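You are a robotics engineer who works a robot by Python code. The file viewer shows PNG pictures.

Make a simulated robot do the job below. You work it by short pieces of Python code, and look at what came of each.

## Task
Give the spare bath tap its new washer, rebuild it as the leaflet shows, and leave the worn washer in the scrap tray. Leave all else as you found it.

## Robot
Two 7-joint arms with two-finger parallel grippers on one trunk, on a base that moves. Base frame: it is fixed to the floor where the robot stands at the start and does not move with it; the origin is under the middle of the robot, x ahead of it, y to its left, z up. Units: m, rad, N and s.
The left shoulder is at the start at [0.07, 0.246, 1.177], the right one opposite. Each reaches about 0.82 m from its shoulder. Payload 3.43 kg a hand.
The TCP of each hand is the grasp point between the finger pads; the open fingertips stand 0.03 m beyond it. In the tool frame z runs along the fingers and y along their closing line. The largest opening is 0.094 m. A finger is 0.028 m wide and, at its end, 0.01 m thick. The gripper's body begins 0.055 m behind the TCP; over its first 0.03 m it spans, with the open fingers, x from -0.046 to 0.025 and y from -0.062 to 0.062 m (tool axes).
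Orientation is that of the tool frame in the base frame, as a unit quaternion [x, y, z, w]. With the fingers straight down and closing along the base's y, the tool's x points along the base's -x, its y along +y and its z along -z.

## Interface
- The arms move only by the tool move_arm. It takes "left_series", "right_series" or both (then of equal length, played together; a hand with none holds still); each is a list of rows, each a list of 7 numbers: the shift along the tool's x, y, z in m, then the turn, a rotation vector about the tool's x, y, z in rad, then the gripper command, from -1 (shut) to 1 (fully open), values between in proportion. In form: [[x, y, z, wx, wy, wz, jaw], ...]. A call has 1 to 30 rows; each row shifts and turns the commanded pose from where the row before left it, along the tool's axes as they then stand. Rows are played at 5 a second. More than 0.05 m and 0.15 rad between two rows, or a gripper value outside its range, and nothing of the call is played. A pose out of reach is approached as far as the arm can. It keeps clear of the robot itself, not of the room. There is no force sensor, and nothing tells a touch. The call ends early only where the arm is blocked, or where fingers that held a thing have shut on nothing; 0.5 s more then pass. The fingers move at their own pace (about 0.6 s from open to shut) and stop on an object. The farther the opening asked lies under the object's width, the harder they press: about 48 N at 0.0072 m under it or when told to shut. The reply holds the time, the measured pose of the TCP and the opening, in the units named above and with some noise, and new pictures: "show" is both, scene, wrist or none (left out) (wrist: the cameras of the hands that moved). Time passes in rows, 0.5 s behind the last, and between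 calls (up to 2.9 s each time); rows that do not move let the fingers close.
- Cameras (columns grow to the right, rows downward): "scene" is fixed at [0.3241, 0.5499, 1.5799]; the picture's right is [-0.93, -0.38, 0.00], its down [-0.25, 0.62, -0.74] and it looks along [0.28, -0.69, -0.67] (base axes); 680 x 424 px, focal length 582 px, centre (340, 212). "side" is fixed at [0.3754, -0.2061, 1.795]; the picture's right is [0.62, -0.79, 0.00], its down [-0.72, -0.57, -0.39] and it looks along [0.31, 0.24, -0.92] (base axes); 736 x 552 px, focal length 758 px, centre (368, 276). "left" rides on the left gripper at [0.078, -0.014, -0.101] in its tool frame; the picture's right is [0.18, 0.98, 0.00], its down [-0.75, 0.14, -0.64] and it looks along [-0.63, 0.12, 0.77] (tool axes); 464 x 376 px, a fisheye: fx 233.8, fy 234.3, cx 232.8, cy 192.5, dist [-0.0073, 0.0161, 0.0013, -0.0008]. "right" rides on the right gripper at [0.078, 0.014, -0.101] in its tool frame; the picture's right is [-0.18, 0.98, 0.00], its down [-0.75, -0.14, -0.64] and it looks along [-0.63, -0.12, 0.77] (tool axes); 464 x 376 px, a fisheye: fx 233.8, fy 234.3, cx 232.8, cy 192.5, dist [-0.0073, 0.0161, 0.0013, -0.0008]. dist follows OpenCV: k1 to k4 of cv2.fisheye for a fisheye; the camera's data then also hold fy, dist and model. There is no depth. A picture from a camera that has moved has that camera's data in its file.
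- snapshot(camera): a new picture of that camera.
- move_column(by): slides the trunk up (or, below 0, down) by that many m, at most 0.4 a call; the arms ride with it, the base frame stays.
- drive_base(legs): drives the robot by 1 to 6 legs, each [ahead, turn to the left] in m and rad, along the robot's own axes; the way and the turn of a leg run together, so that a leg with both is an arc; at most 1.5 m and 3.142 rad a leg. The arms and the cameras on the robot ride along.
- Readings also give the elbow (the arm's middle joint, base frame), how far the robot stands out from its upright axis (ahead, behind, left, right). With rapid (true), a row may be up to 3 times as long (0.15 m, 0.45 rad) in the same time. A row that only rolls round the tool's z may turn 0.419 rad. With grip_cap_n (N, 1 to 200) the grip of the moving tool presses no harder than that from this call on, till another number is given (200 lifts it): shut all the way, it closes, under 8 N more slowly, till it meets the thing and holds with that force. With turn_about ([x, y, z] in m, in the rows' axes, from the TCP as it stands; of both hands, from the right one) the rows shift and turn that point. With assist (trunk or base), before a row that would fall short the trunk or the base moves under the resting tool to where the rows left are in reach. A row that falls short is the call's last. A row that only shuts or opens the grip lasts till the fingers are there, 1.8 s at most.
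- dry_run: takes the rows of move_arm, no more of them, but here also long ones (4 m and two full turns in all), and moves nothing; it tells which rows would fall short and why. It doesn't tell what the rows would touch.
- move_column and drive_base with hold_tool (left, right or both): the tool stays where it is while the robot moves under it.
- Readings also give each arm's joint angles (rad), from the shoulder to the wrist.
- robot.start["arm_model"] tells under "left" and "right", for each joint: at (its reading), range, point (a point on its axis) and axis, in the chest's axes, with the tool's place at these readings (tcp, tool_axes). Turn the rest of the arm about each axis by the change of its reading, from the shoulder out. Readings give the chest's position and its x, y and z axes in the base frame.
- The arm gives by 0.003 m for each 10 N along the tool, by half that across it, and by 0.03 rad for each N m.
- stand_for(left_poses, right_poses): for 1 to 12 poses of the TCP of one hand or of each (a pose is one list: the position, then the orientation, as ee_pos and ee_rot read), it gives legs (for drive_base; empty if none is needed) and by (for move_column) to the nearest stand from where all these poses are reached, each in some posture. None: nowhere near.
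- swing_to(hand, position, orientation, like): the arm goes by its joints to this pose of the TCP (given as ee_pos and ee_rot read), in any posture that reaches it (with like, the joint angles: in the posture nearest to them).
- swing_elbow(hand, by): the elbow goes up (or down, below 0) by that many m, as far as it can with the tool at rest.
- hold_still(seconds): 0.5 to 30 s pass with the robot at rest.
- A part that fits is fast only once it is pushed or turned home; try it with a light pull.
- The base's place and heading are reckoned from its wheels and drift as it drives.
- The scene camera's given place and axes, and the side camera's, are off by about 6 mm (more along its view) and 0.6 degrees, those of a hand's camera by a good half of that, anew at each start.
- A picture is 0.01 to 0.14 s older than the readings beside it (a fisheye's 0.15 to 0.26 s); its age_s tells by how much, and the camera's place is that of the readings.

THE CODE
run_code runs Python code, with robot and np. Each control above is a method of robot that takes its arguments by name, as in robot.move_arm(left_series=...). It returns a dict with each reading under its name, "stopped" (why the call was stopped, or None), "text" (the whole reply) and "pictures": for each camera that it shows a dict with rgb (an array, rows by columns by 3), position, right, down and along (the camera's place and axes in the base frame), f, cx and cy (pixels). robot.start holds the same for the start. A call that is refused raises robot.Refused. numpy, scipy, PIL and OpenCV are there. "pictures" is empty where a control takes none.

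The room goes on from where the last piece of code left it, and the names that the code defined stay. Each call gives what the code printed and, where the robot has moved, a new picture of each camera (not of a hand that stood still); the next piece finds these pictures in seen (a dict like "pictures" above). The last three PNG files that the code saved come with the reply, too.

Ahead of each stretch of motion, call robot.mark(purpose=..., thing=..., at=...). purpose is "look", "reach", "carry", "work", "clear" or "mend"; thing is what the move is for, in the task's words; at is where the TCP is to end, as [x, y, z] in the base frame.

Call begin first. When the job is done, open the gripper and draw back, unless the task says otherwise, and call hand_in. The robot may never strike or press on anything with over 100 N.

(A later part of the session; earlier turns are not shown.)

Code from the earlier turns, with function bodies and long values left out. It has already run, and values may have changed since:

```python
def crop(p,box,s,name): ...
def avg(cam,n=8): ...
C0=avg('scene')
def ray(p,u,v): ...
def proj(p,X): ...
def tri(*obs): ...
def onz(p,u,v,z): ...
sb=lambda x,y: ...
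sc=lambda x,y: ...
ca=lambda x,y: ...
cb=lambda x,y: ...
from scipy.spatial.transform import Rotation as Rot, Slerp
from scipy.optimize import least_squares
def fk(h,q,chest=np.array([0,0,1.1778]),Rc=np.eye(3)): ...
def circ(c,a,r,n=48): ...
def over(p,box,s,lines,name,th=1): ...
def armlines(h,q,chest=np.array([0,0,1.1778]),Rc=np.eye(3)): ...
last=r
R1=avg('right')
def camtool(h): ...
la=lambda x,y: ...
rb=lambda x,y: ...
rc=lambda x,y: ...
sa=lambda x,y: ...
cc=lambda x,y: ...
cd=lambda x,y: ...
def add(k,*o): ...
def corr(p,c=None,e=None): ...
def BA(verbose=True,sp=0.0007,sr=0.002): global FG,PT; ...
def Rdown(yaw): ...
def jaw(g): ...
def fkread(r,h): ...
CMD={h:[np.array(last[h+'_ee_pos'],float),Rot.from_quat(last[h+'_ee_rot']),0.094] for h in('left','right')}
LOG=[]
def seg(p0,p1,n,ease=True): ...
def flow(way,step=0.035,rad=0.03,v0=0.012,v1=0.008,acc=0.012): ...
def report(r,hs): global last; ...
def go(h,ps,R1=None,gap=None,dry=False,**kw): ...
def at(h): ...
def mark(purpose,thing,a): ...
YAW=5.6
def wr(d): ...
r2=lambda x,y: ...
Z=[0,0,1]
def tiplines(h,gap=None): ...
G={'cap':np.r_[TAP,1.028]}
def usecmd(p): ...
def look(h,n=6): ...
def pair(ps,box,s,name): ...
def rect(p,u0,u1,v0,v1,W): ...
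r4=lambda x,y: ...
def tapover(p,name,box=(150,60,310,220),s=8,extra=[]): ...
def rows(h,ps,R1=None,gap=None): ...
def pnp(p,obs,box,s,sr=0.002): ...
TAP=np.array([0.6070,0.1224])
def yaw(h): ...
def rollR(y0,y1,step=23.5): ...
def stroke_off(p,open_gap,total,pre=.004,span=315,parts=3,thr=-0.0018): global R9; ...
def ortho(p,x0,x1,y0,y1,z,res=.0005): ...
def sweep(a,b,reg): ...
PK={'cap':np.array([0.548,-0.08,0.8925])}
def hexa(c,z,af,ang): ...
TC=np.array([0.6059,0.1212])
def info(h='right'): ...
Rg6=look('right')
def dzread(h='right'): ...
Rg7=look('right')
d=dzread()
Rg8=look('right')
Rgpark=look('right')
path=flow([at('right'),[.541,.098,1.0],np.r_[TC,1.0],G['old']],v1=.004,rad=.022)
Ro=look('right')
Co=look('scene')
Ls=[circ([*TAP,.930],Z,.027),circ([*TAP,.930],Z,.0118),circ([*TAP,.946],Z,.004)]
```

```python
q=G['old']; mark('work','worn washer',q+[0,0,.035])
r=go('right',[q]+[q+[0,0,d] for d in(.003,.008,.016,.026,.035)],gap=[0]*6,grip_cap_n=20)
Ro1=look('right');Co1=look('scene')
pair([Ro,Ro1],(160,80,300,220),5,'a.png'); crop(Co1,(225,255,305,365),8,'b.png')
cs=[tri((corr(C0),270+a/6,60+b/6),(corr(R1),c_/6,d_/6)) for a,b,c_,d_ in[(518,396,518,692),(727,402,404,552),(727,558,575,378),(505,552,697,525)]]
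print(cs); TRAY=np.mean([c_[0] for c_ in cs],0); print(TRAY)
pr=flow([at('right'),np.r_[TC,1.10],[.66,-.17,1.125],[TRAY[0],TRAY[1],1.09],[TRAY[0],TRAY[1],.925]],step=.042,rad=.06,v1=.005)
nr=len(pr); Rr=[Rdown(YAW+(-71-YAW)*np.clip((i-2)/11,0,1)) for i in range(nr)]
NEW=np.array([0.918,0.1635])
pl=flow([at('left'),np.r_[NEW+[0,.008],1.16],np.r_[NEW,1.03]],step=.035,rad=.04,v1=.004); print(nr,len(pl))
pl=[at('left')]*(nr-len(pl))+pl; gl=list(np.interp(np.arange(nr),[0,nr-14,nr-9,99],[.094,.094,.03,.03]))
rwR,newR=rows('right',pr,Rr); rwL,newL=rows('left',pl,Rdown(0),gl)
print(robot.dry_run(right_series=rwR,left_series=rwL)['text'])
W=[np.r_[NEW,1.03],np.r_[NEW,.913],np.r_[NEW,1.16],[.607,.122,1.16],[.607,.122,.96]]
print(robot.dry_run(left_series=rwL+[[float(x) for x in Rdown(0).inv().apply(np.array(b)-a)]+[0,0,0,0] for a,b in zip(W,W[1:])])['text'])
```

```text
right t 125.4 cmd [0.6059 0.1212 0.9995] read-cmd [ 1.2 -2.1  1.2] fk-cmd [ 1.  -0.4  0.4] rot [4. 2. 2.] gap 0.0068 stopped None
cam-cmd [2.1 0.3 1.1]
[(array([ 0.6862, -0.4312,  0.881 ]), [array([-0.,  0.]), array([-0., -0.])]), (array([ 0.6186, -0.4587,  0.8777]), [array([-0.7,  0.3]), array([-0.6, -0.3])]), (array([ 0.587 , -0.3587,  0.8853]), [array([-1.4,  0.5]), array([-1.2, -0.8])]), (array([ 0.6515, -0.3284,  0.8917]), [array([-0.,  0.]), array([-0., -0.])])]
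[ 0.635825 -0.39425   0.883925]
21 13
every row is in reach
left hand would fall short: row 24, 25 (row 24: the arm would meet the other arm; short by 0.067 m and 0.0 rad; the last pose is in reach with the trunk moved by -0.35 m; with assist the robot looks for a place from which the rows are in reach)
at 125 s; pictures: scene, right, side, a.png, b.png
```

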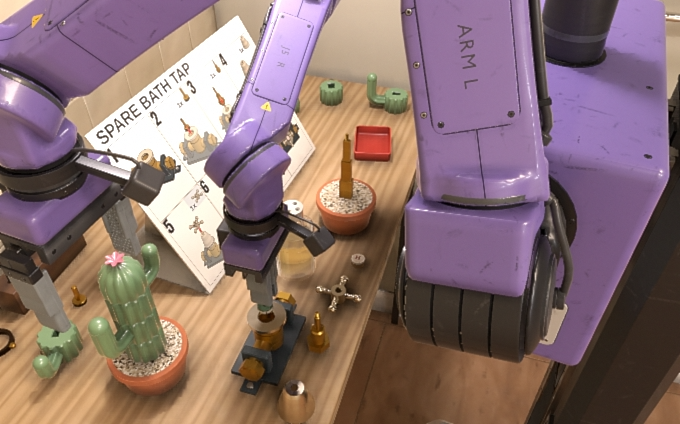

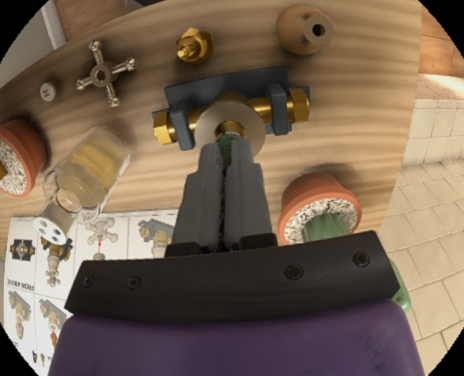

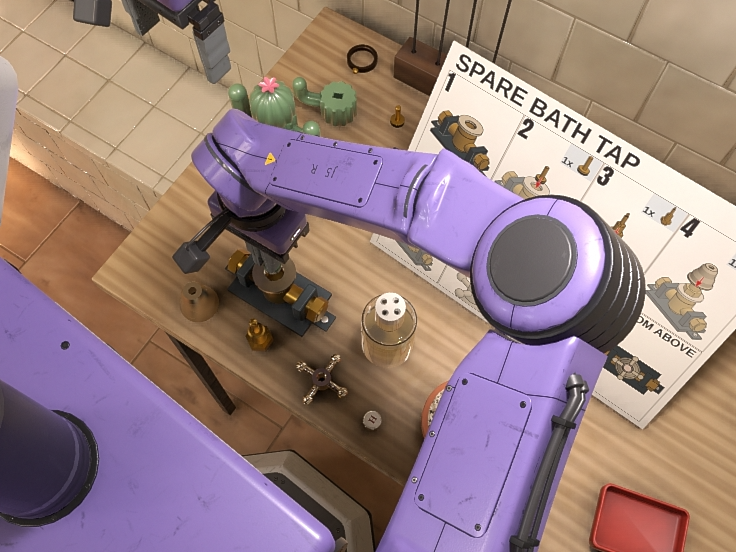

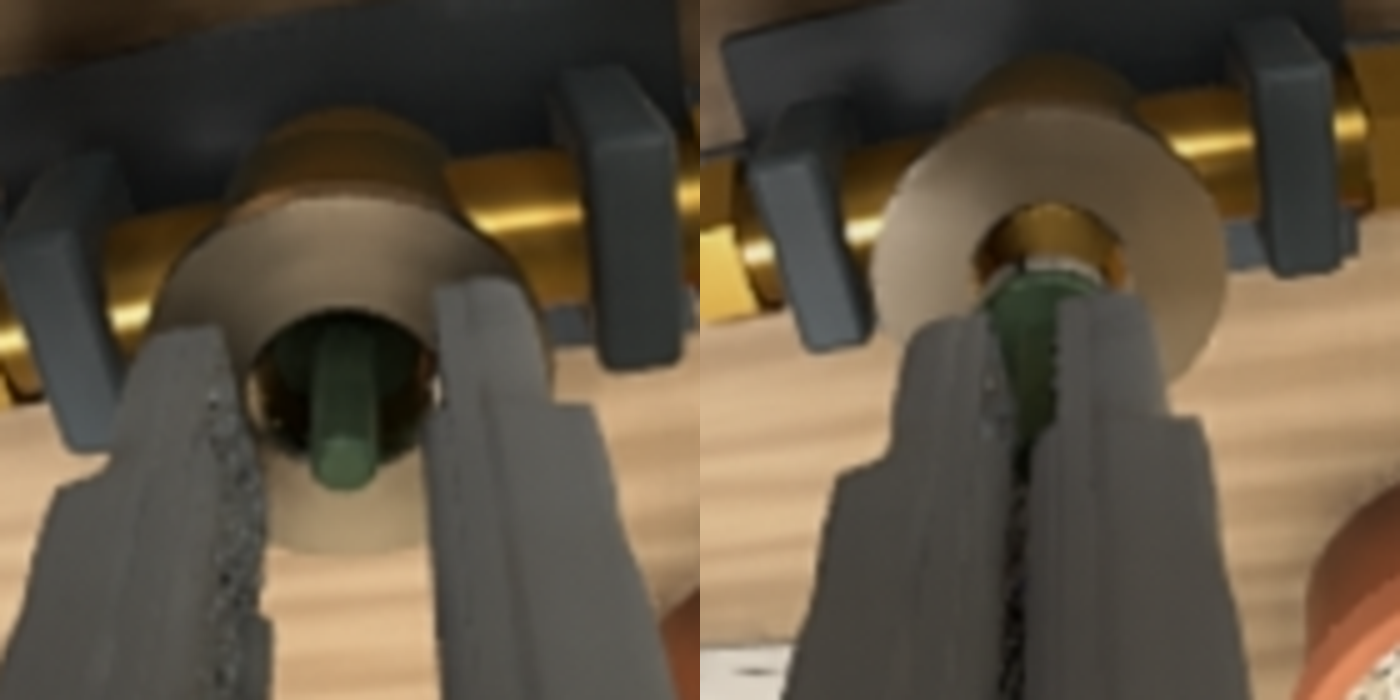

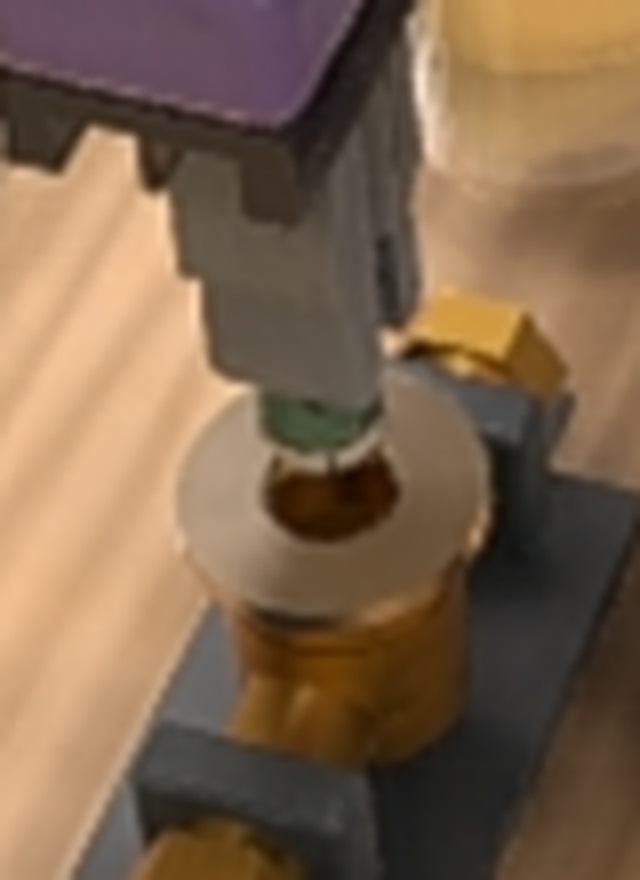

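```python
def go2(rwR,newR,rwL,newL,**kw):
    r=robot.move_arm(right_series=rwR,left_series=rwL,**kw); CMD['right']=newR; CMD['left']=newL; report(r,['right','left']); return r
CMD['left']=[np.mean([r_['left_ee_pos'] for h,r_,cm in LOG],0),Rot.from_quat([r_['left_ee_rot'] for h,r_,cm in LOG]).mean(),.094]; print(CMD['left'][0],CMD['left'][1].as_quat())
pl=flow([at('left'),np.r_[NEW+[0,.008],1.16],np.r_[NEW,1.03]],step=.035,rad=.04,v1=.004)
pl=[at('left')]*(nr-len(pl))+pl; rwL,newL=rows('left',pl,Rdown(0),gl)
mark('carry','worn washer',[TRAY[0],TRAY[1],.917])
r=go2(rwR,newR,rwL,newL); info('right');info('left')
Rt=look('right');Ln=look('left')
crop(Rt,(130,40,330,240),5,'a.png'); over(corr(Ln),(150,50,310,210),7,[PT['new top'],PT['new base'],PT['seg hole'],PT['bead']]+tiplines('left'),'b.png')
```

```text
[0.68989057 0.29053774 1.16816038] [ 0.00249056 -0.99999636  0.00103773  0.00001887]
right t 130.1 cmd [ 0.6358 -0.3943  0.925 ] read-cmd [-1.1  1.5 -0.9] fk-cmd [-0.3  1.6  0.4] rot [-1. -2.  2.] gap 0.0068 stopped None
left t 130.1 cmd [0.918  0.1635 1.03  ] read-cmd [-3.   1.6 -0.5] fk-cmd [-2.5  0.4  0.9] rot [ 4. -2.  2.] gap 0.0301 stopped None
[0.3374, -0.5326, 1.183] [2.616, 1.792, 0.195, 2.133, 0.717, 1.669, -1.89] ["left joints allow a turn about the tool's z of: [4.014, -2.269]", "right joints allow a turn about the tool's z of: [5.76, -1.222]"] [0.2696, -0.0002, 1.2491]
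[0.6043, 0.1815, 1.3438] [2.028, -0.239, -0.133, 0.941, 0.611, -1.295, 0.401] ["left joints allow a turn about the tool's z of: [4.014, -2.269]", "right joints allow a turn about the tool's z of: [5.76, -1.222]"] [0.2696, -0.0002, 1.2491]
cam-cmd [ 0.5  1.9 -2. ]
cam-cmd [-4.1 -0.6 -0.4]
at 130 s; pictures: scene, right, left, side, a.png, b.png
```

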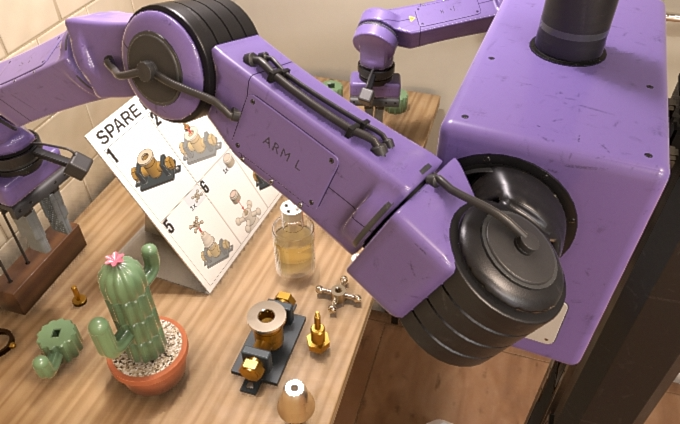

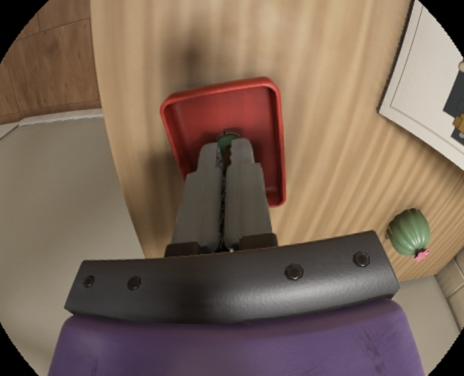

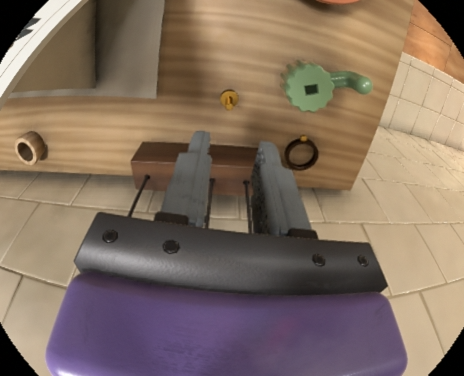

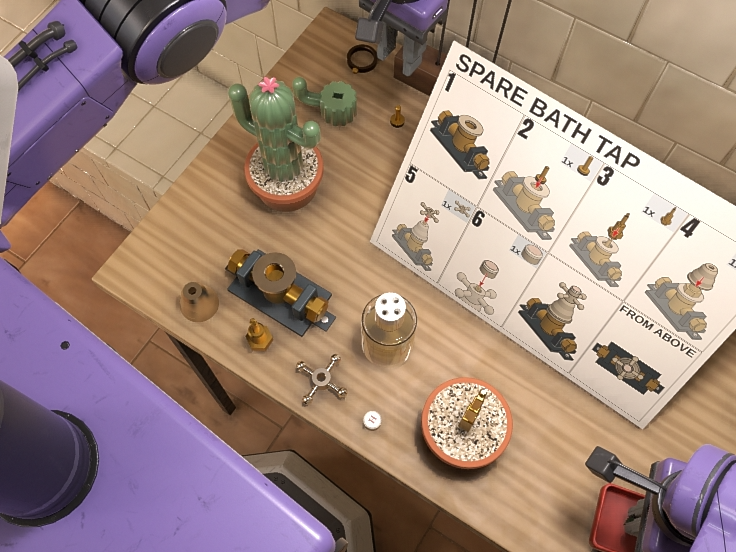

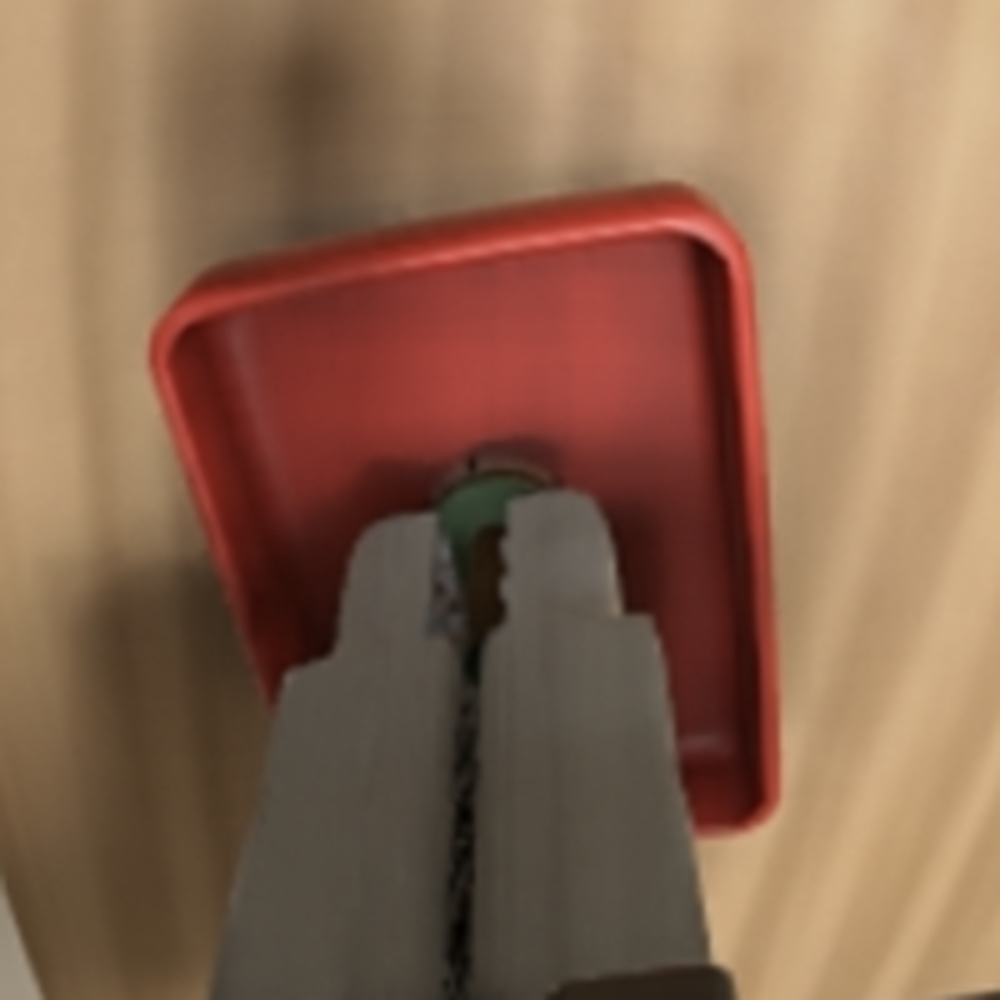

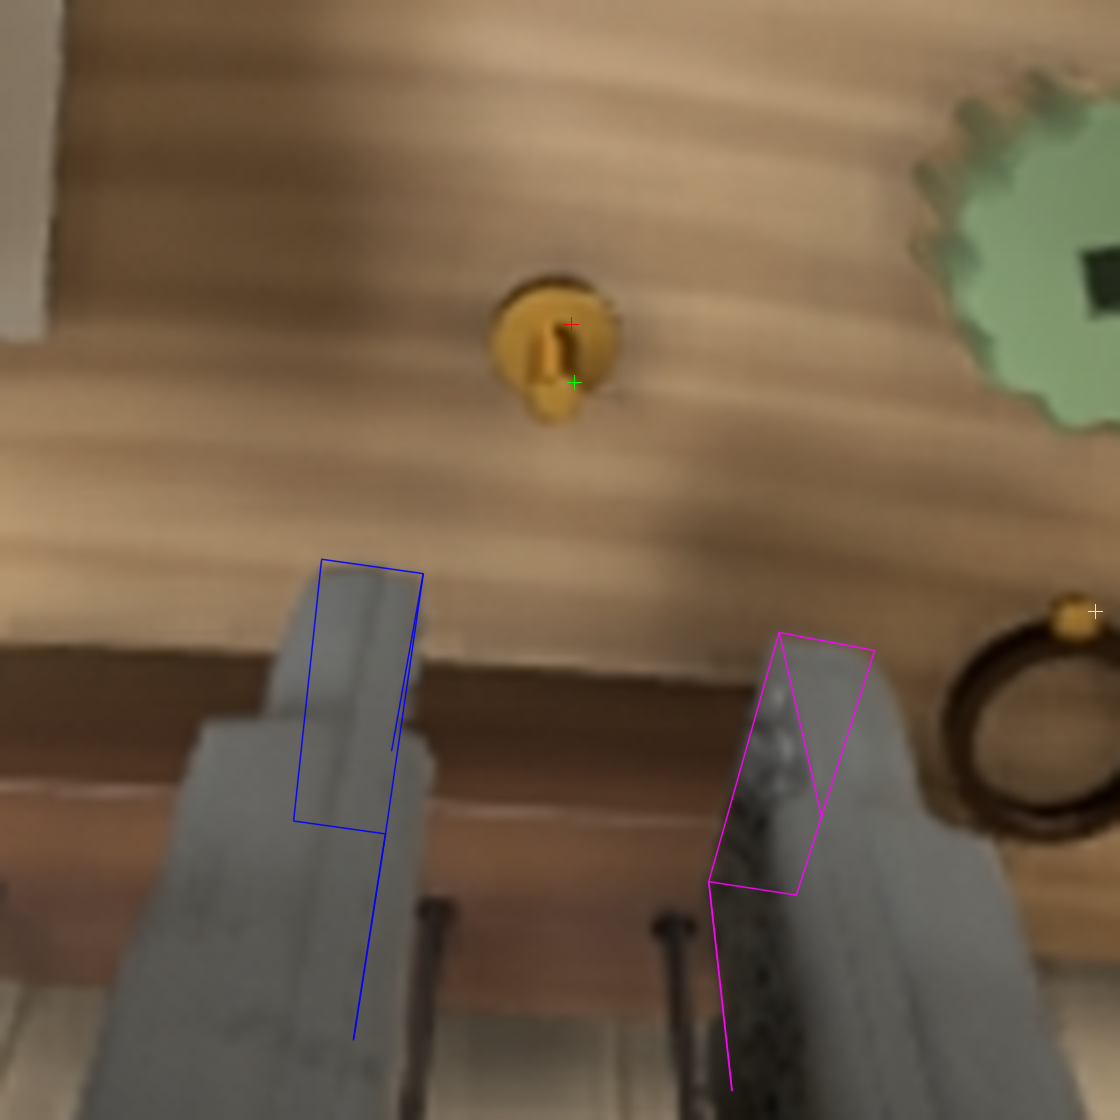

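```python
crop(Ln,(0,110,80,190),8,'c.png')
G['new']=np.array([0.9205,0.1612,0.914])
pl=flow([at('left'),G['new']],v0=.01,v1=.004,step=.03); pl.append(pl[-1]); n=len(pl)
tp=np.r_[TRAY[:2],.917]; pr=seg(at('right'),tp,3); pr+=[tp]*(n-3)
rwR,newR=rows('right',pr); rwL,newL=rows('left',pl,gap=.026)
mark('reach','new washer',G['new'])
r=go2(rwR,newR,rwL,newL); info('left')
Rt2=look('right');Ln2=look('left');Cn2=look('scene')
pair([Rt,Rt2],(150,60,310,220),4,'a.png')
ax=at('left')+CMD['left'][1].apply([[0,0,.0175],[0,0,.047]])
over(corr(Ln2),(160,80,300,220),8,[ax[0],circ(ax[1],Z,.0105)]+tiplines('left'),'b.png')
```

```text
right t 132.0 cmd [ 0.6358 -0.3943  0.917 ] read-cmd [-1.1  0.7  0.9] fk-cmd [1.  0.3 2.1] rot [-1. -2.  2.] gap 0.0068 stopped None
left t 132.0 cmd [0.9205 0.1612 0.914 ] read-cmd [-0.8  0.4 -1.8] fk-cmd [-1.   0.6 -0. ] rot [4. 0. 2.] gap 0.0274 stopped None
[0.6223, 0.1903, 1.2593] [1.712, -0.223, -0.166, 0.723, 0.55, -1.175, 0.393] ["left joints allow a turn about the tool's z of: [3.665, -2.618]", "right joints allow a turn about the tool's z of: [5.76, -1.396]"] [0.2695, 0.0001, 1.2491]
cam-cmd [1.2 0.  0.2]
cam-cmd [-1.3  1.  -2.3]
at 132 s; pictures: scene, right, left, side, c.png, a.png, b.png
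```

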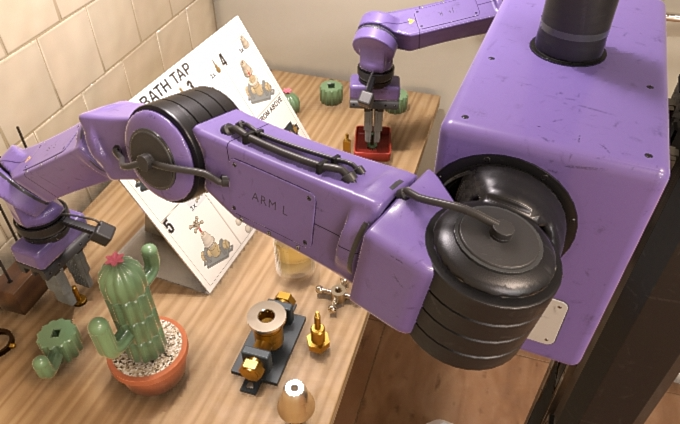

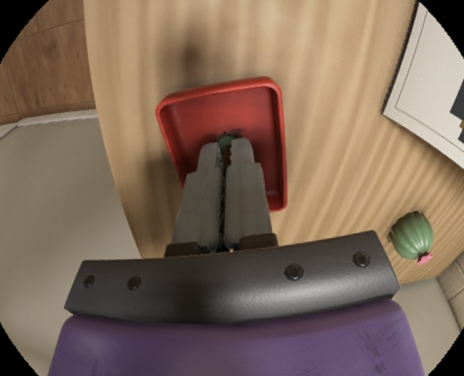

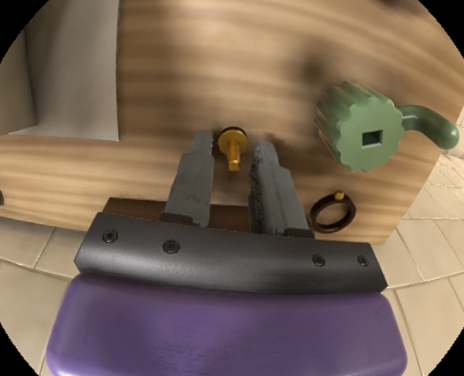

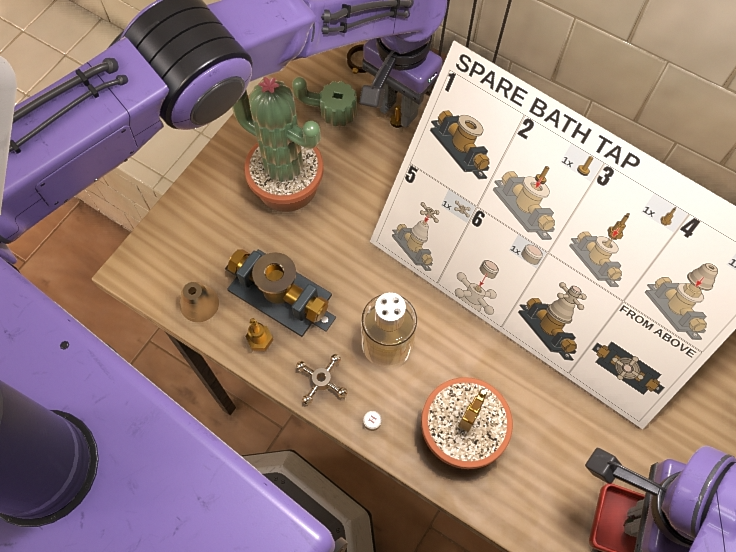

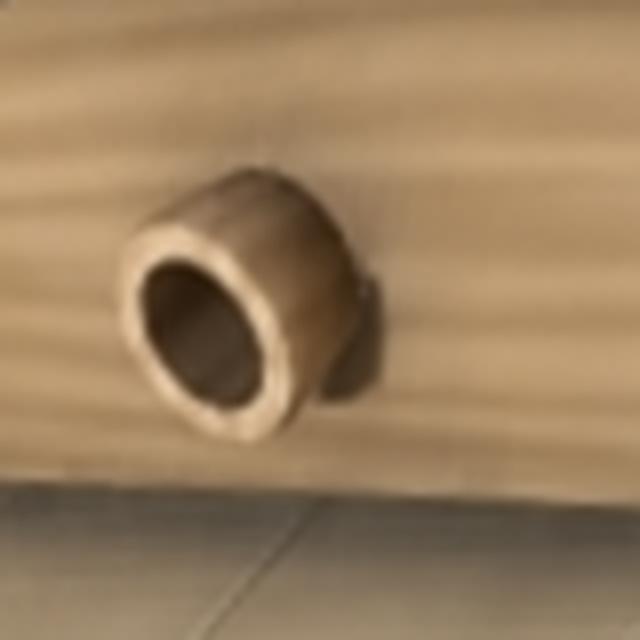

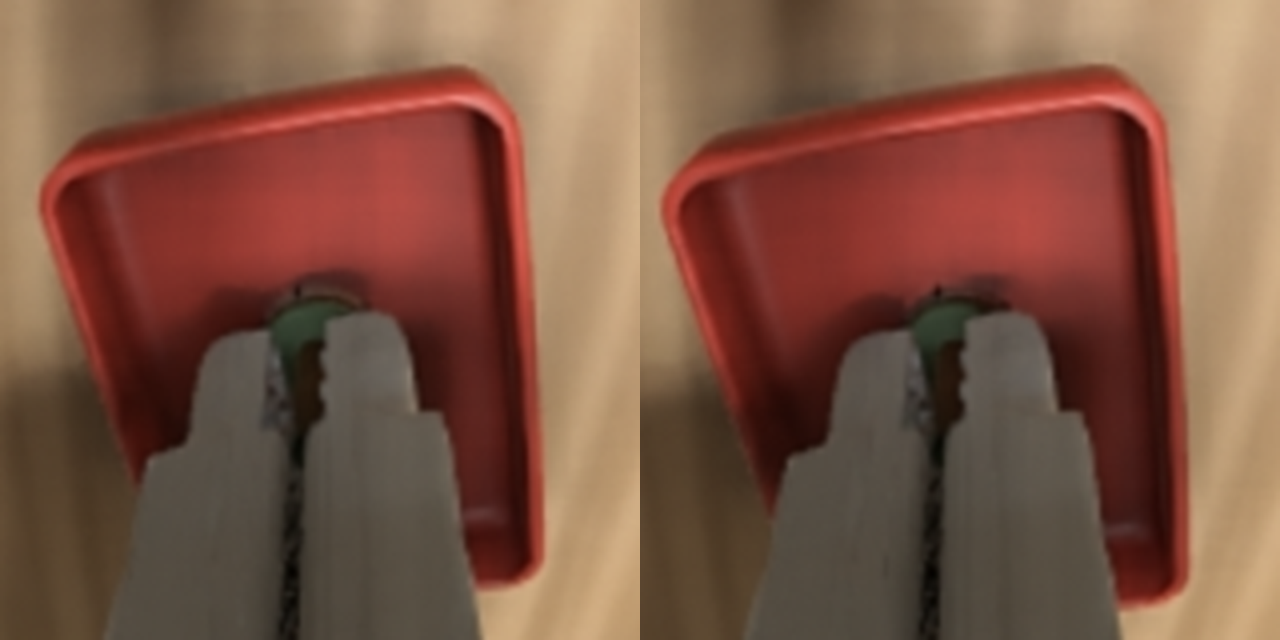

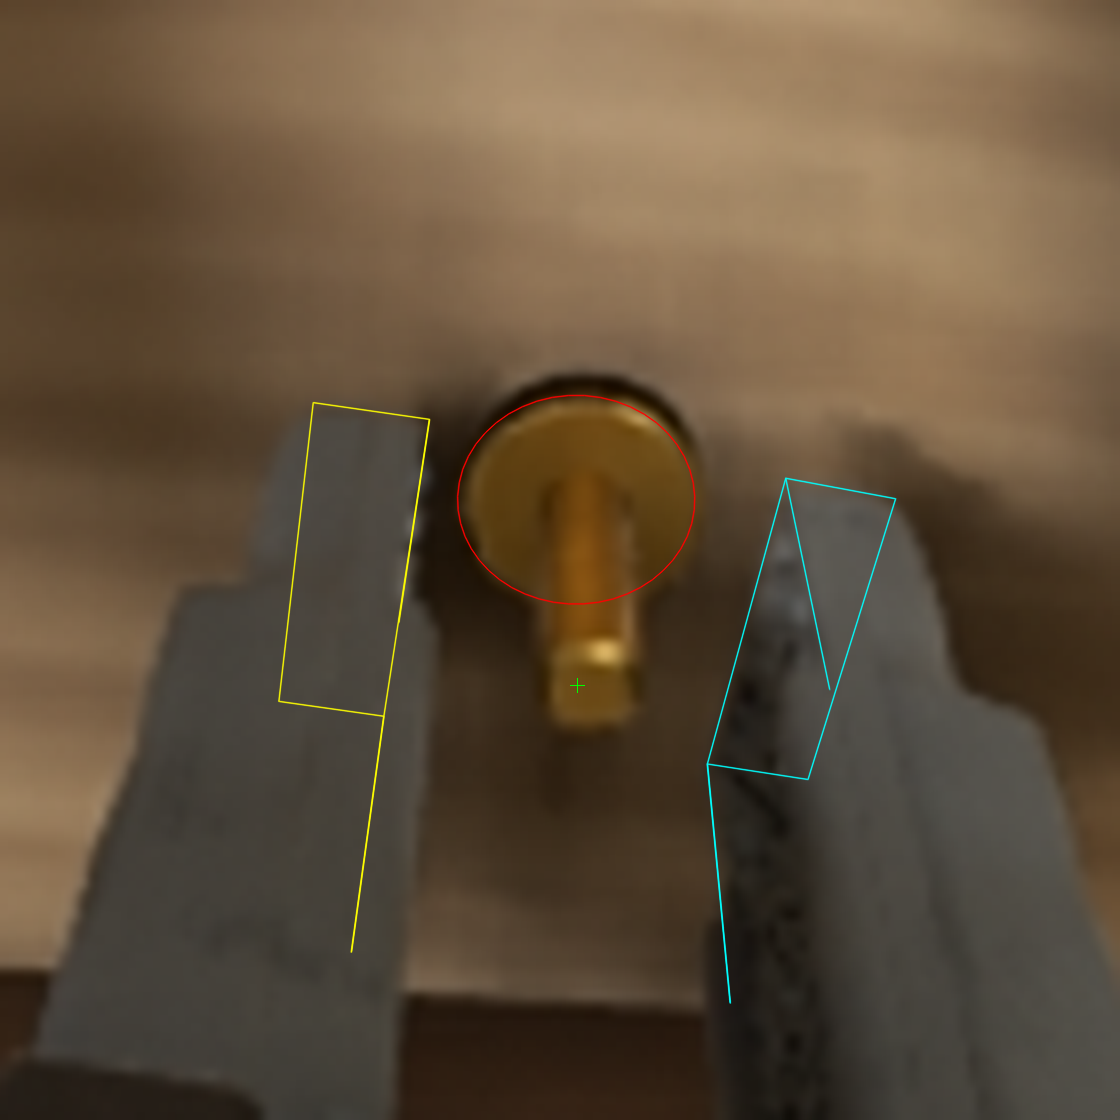

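```python
G['new']=at('left')+[0,.0006,0]
rwR,newR=rows('right',[at('right')+[0,0,.0015]]*2,gap=[0,.03]); rwL,newL=rows('left',[G['new']]*2,gap=[.026,0])
r=go2(rwR,newR,rwL,newL,grip_cap_n=25); Ln3=look('left')
if 0.004<r['left_finger_gap']<0.01:
    hov=np.r_[TAP,.994]
    pl=flow([at('left'),np.r_[G['new'][:2],1.145],np.r_[TAP,1.14],hov],v0=.008,v1=.004,step=.042,rad=.05); pl.append(pl[-1]); n=len(pl)
    pr=flow([at('right'),np.r_[TRAY[:2],1.08]],step=.03); pr+=[pr[-1]]*(n-len(pr))
    rwR,newR=rows('right',pr,gap=[.03]*3+[.047]*(n-3)); rwL,newL=rows('left',pl)
    d=robot.dry_run(right_series=rwR,left_series=rwL)['text']; print(n,d)
    if 'every row' in d:
        mark('carry','new washer',np.r_[TAP,.964])
        r=go2(rwR,newR,rwL,newL); info('left')
Ln4=look('left');Cn4=look('scene');Sn4=look('side')
Ls=[circ([*TAP,.930],Z,.027),circ([*TAP,.930],Z,.0118)]
pair([Ln3,Ln4],(170,80,300,200),6,'a.png'); tapover(Ln4,'b.png',box=(140,50,330,200),s=7,extra=Ls); crop(Sn4,(230,220,320,310),10,'c.png')
```

```text
right t 133.4 cmd [ 0.6358 -0.3943  0.9185] read-cmd [ 0.2 -0.2 -2.3] fk-cmd [ 1.  -0.2 -0.8] rot [-1. -2.  2.] gap 0.0296 stopped None
left t 133.4 cmd [0.9205 0.1618 0.914 ] read-cmd [ 2.  -0.5 -0.3] fk-cmd [-0.2 -0.6  0.5] rot [4. 0. 2.] gap 0.0065 stopped None
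cam-cmd [-0.5 -0.3 -1.1]
20 every row is in reach
right t 137.6 cmd [ 0.6358 -0.3943  1.08  ] read-cmd [-1.2 -0.4 -1.1] fk-cmd [-0.5 -1.2 -0.1] rot [-1. -4.  2.] gap 0.0467 stopped None
left t 137.6 cmd [0.607  0.1224 0.994 ] read-cmd [ 0.2  0.3 -1.1] fk-cmd [-0.3  0.2  0.6] rot [4. 0. 2.] gap 0.0065 stopped None
[0.502, 0.2211, 1.4878] [2.632, -0.045, 0.431, 2.335, -0.396, -0.421, 0.981] ["left joints allow a turn about the tool's z of: [4.887, -1.745]", "right joints allow a turn about the tool's z of: [5.411, -0.873]"] [0.2697, 0.0001, 1.2493]
cam-cmd [-0.9 -0.9 -1.1]
at 138 s; pictures: scene, right, left, side, a.png, b.png, c.png
```

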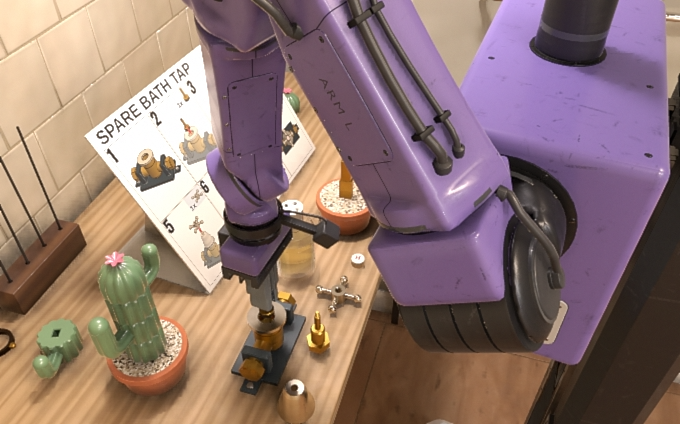

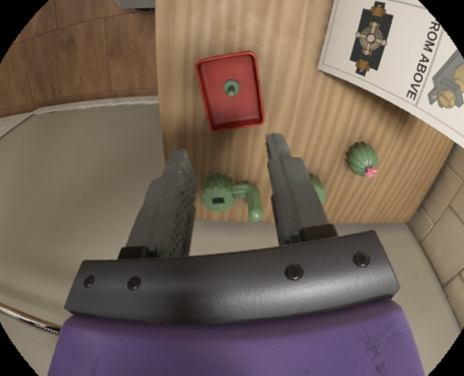

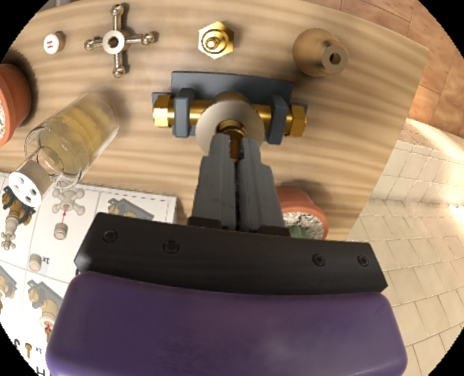

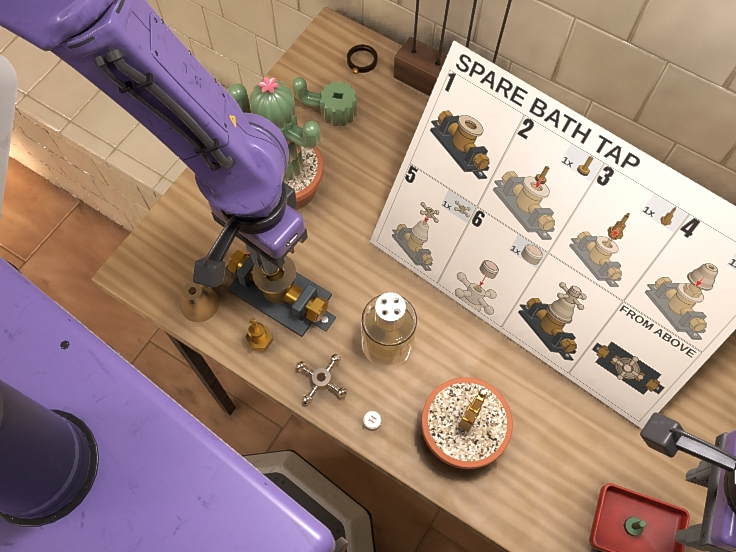

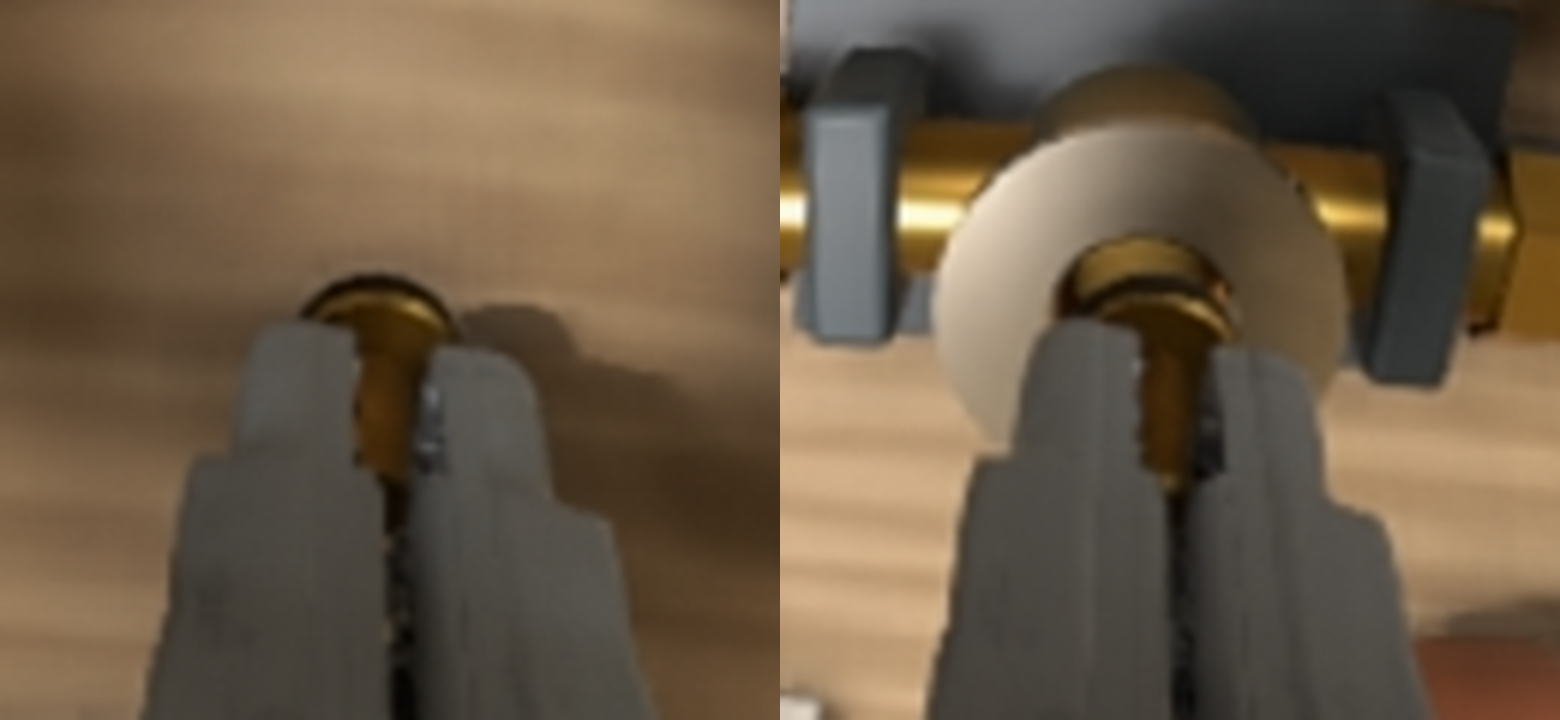

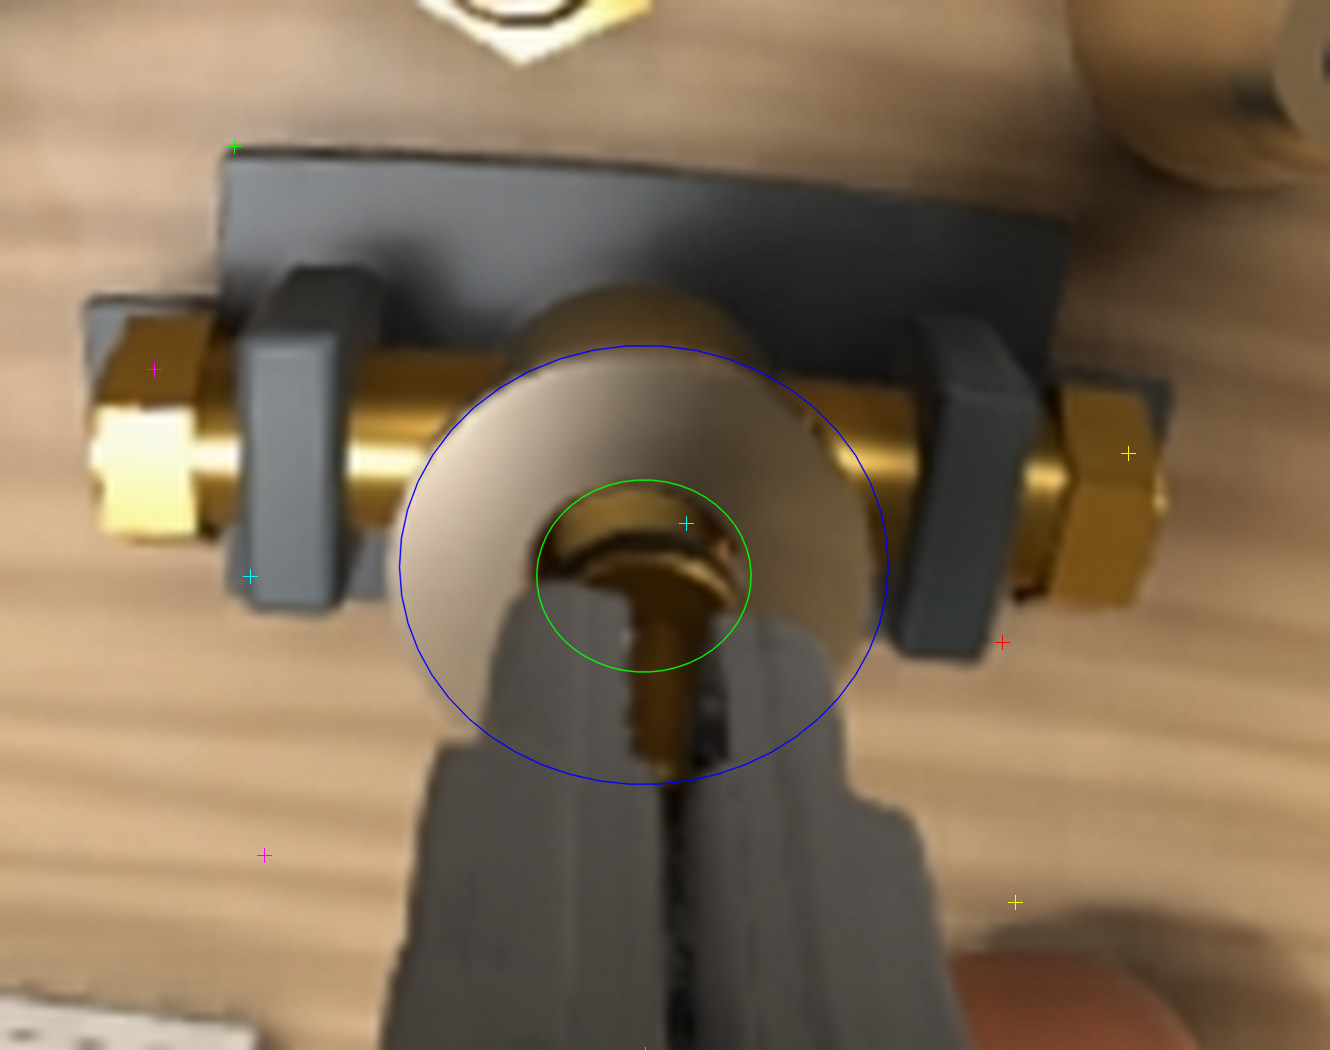

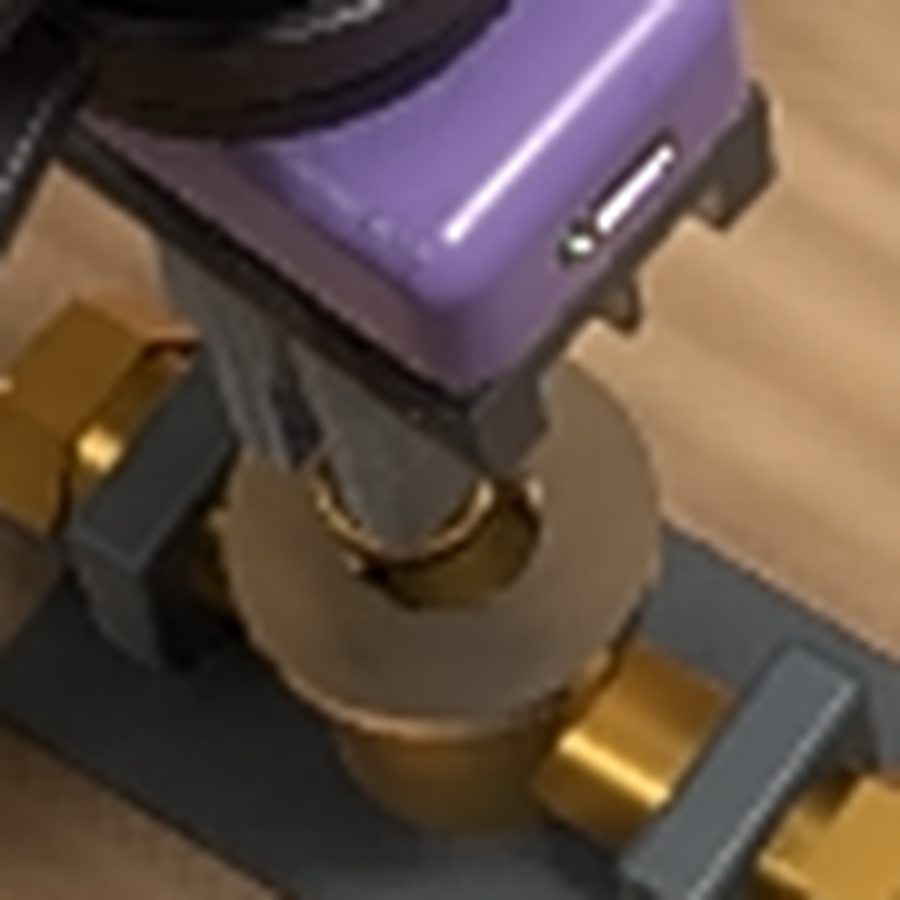

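```python
def fitc(p,ptsuv,z,r=None):
    X=np.array([onz(p,u,v,z)[:2] for u,v in ptsuv])
    s=least_squares(lambda x: np.linalg.norm(X-x[:2],axis=1)-(r or x[2]),np.r_[TAP,r or .01] if r is None else TAP.copy()); return s.x.round(4),(s.fun*1000).round(1)
q_=corr(Ln4)
f=lambda L:[(170+(x-780)/6,80+y/6) for x,y in L]
print('flange',fitc(q_,f([(932,310),(1140,134),(1347,320),(1005,447),(985,197),(1290,195)]),.930))
print('bore',fitc(q_,f([(1053,305),(1140,238),(1085,256),(1205,262),(1230,300)]),.930))
print('washer',fitc(q_,f([(1160,274),(1100,296),(1215,296),(1085,318),(1237,330)]),.9405))
W=np.array([0.6063,0.1247])
Ls=[circ([*TAP,.930],Z,.027),circ([*TAP,.930],Z,.0115),circ([*W,.940],Z,.0103),circ([*W,.9465],Z,.0103)]
over(corr(Cn4),(240,290,290,340),20,Ls,'a.png'); over(corr(Sn4),(248,248,298,298),20,Ls,'b.png')
```

```text
flange (array([0.6087, 0.1212, 0.0263]), array([ 0.6, -0.2,  0.4, -0.5, -0. , -0.3]))
bore (array([0.608 , 0.1213, 0.0116]), array([-0. ,  0. ,  0. , -0.1,  0. ]))
washer (array([0.6062, 0.1231, 0.0098]), array([ 0. ,  0.1, -0.1, -0.1,  0.1]))
at 138 s; pictures: a.png, b.png
```

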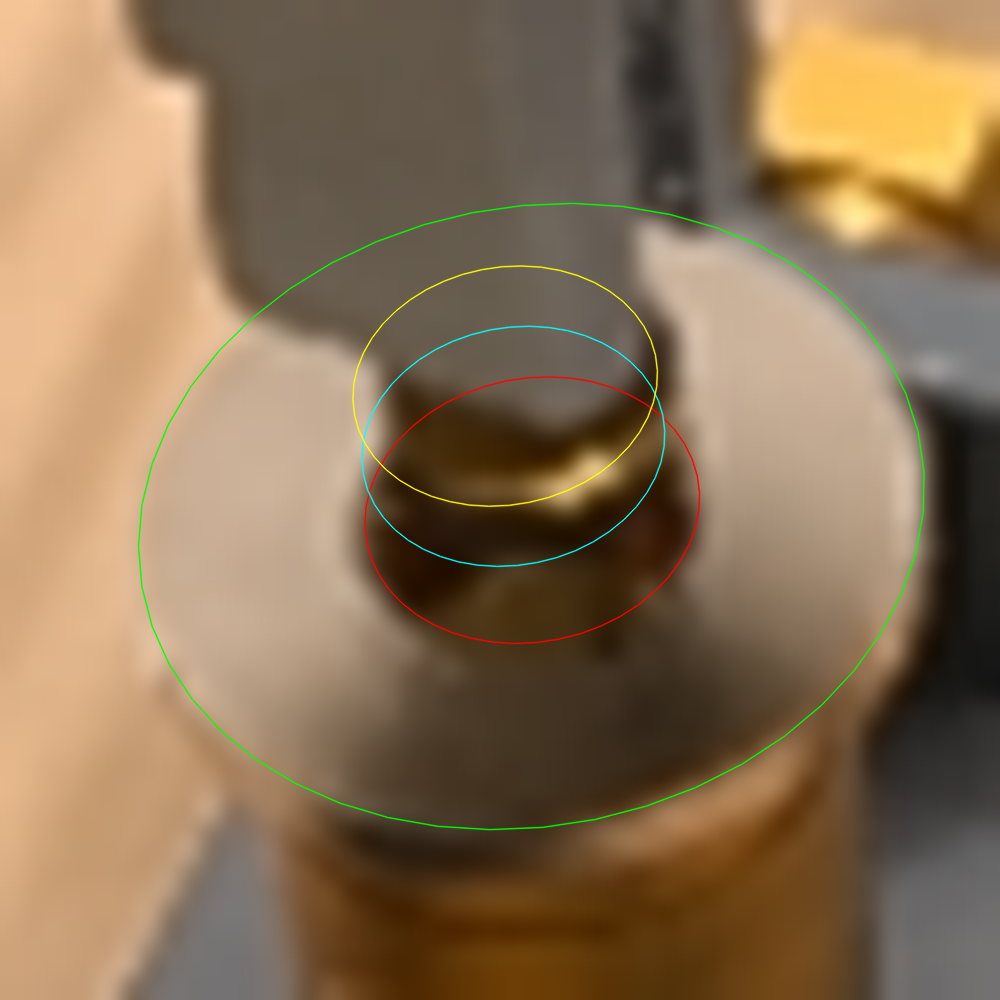

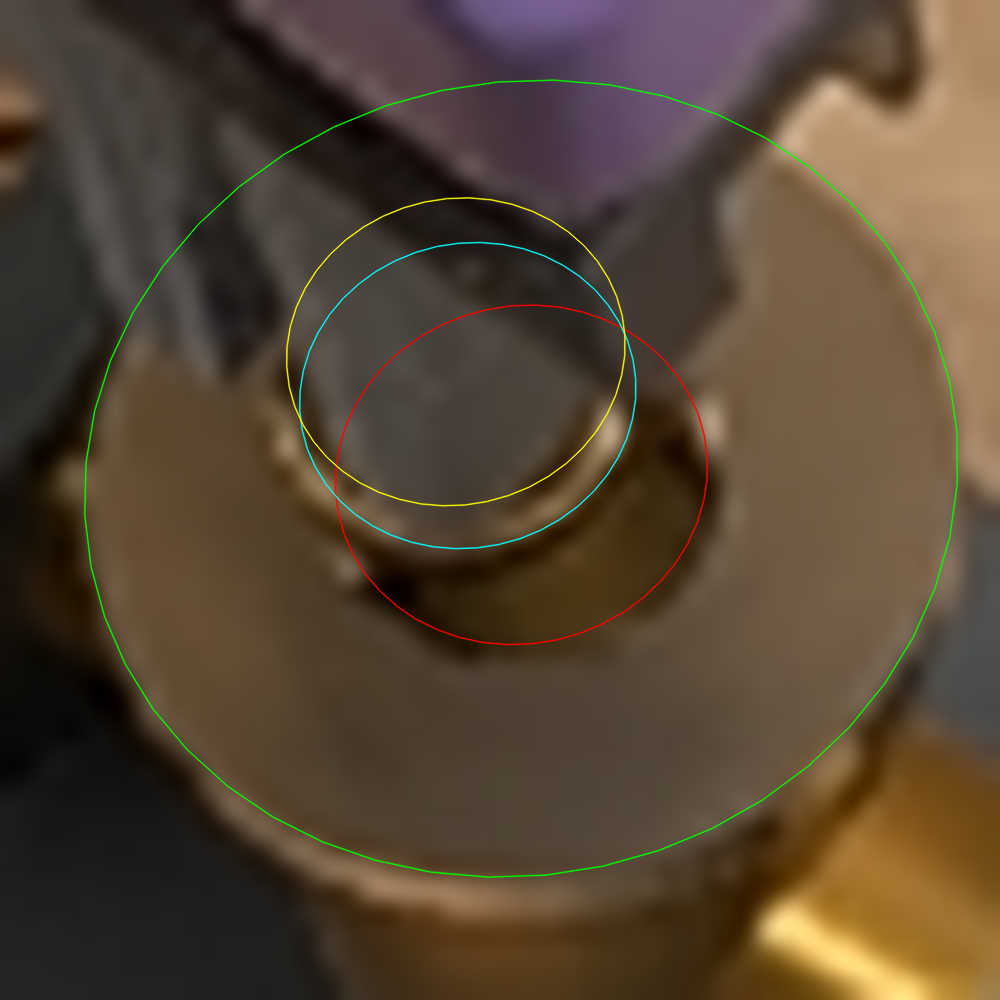

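```python
q=at('left')+[.0019,-.0019,0]
ps=[np.r_[q[:2],z] for z in(.991,.988,.985,.981,.976,.971,.967,.9645,.9645)]
r=go('left',ps); d=dzread('left'); print(d)
Ln5=look('left');Cn5=look('scene');Sn5=look('side')
pair([Ln4,Ln5],(170,80,300,200),6,'a.png'); pair([Sn4,Sn5],(240,235,310,305),9,'b.png')
```

```text
left t 139.7 cmd [0.6089 0.1205 0.9645] read-cmd [ 0.8 -0.1 -2.1] fk-cmd [-0.7  1.2 -2.7] rot [4. 0. 2.] gap 0.0065 stopped None
cam-cmd [-1.  -0.4 -1.6]
[-0.00029509  0.0002381  -0.00212252]
cam-cmd [-1.  -0.4 -1.6]
at 140 s; pictures: scene, left, side, a.png, b.png
```

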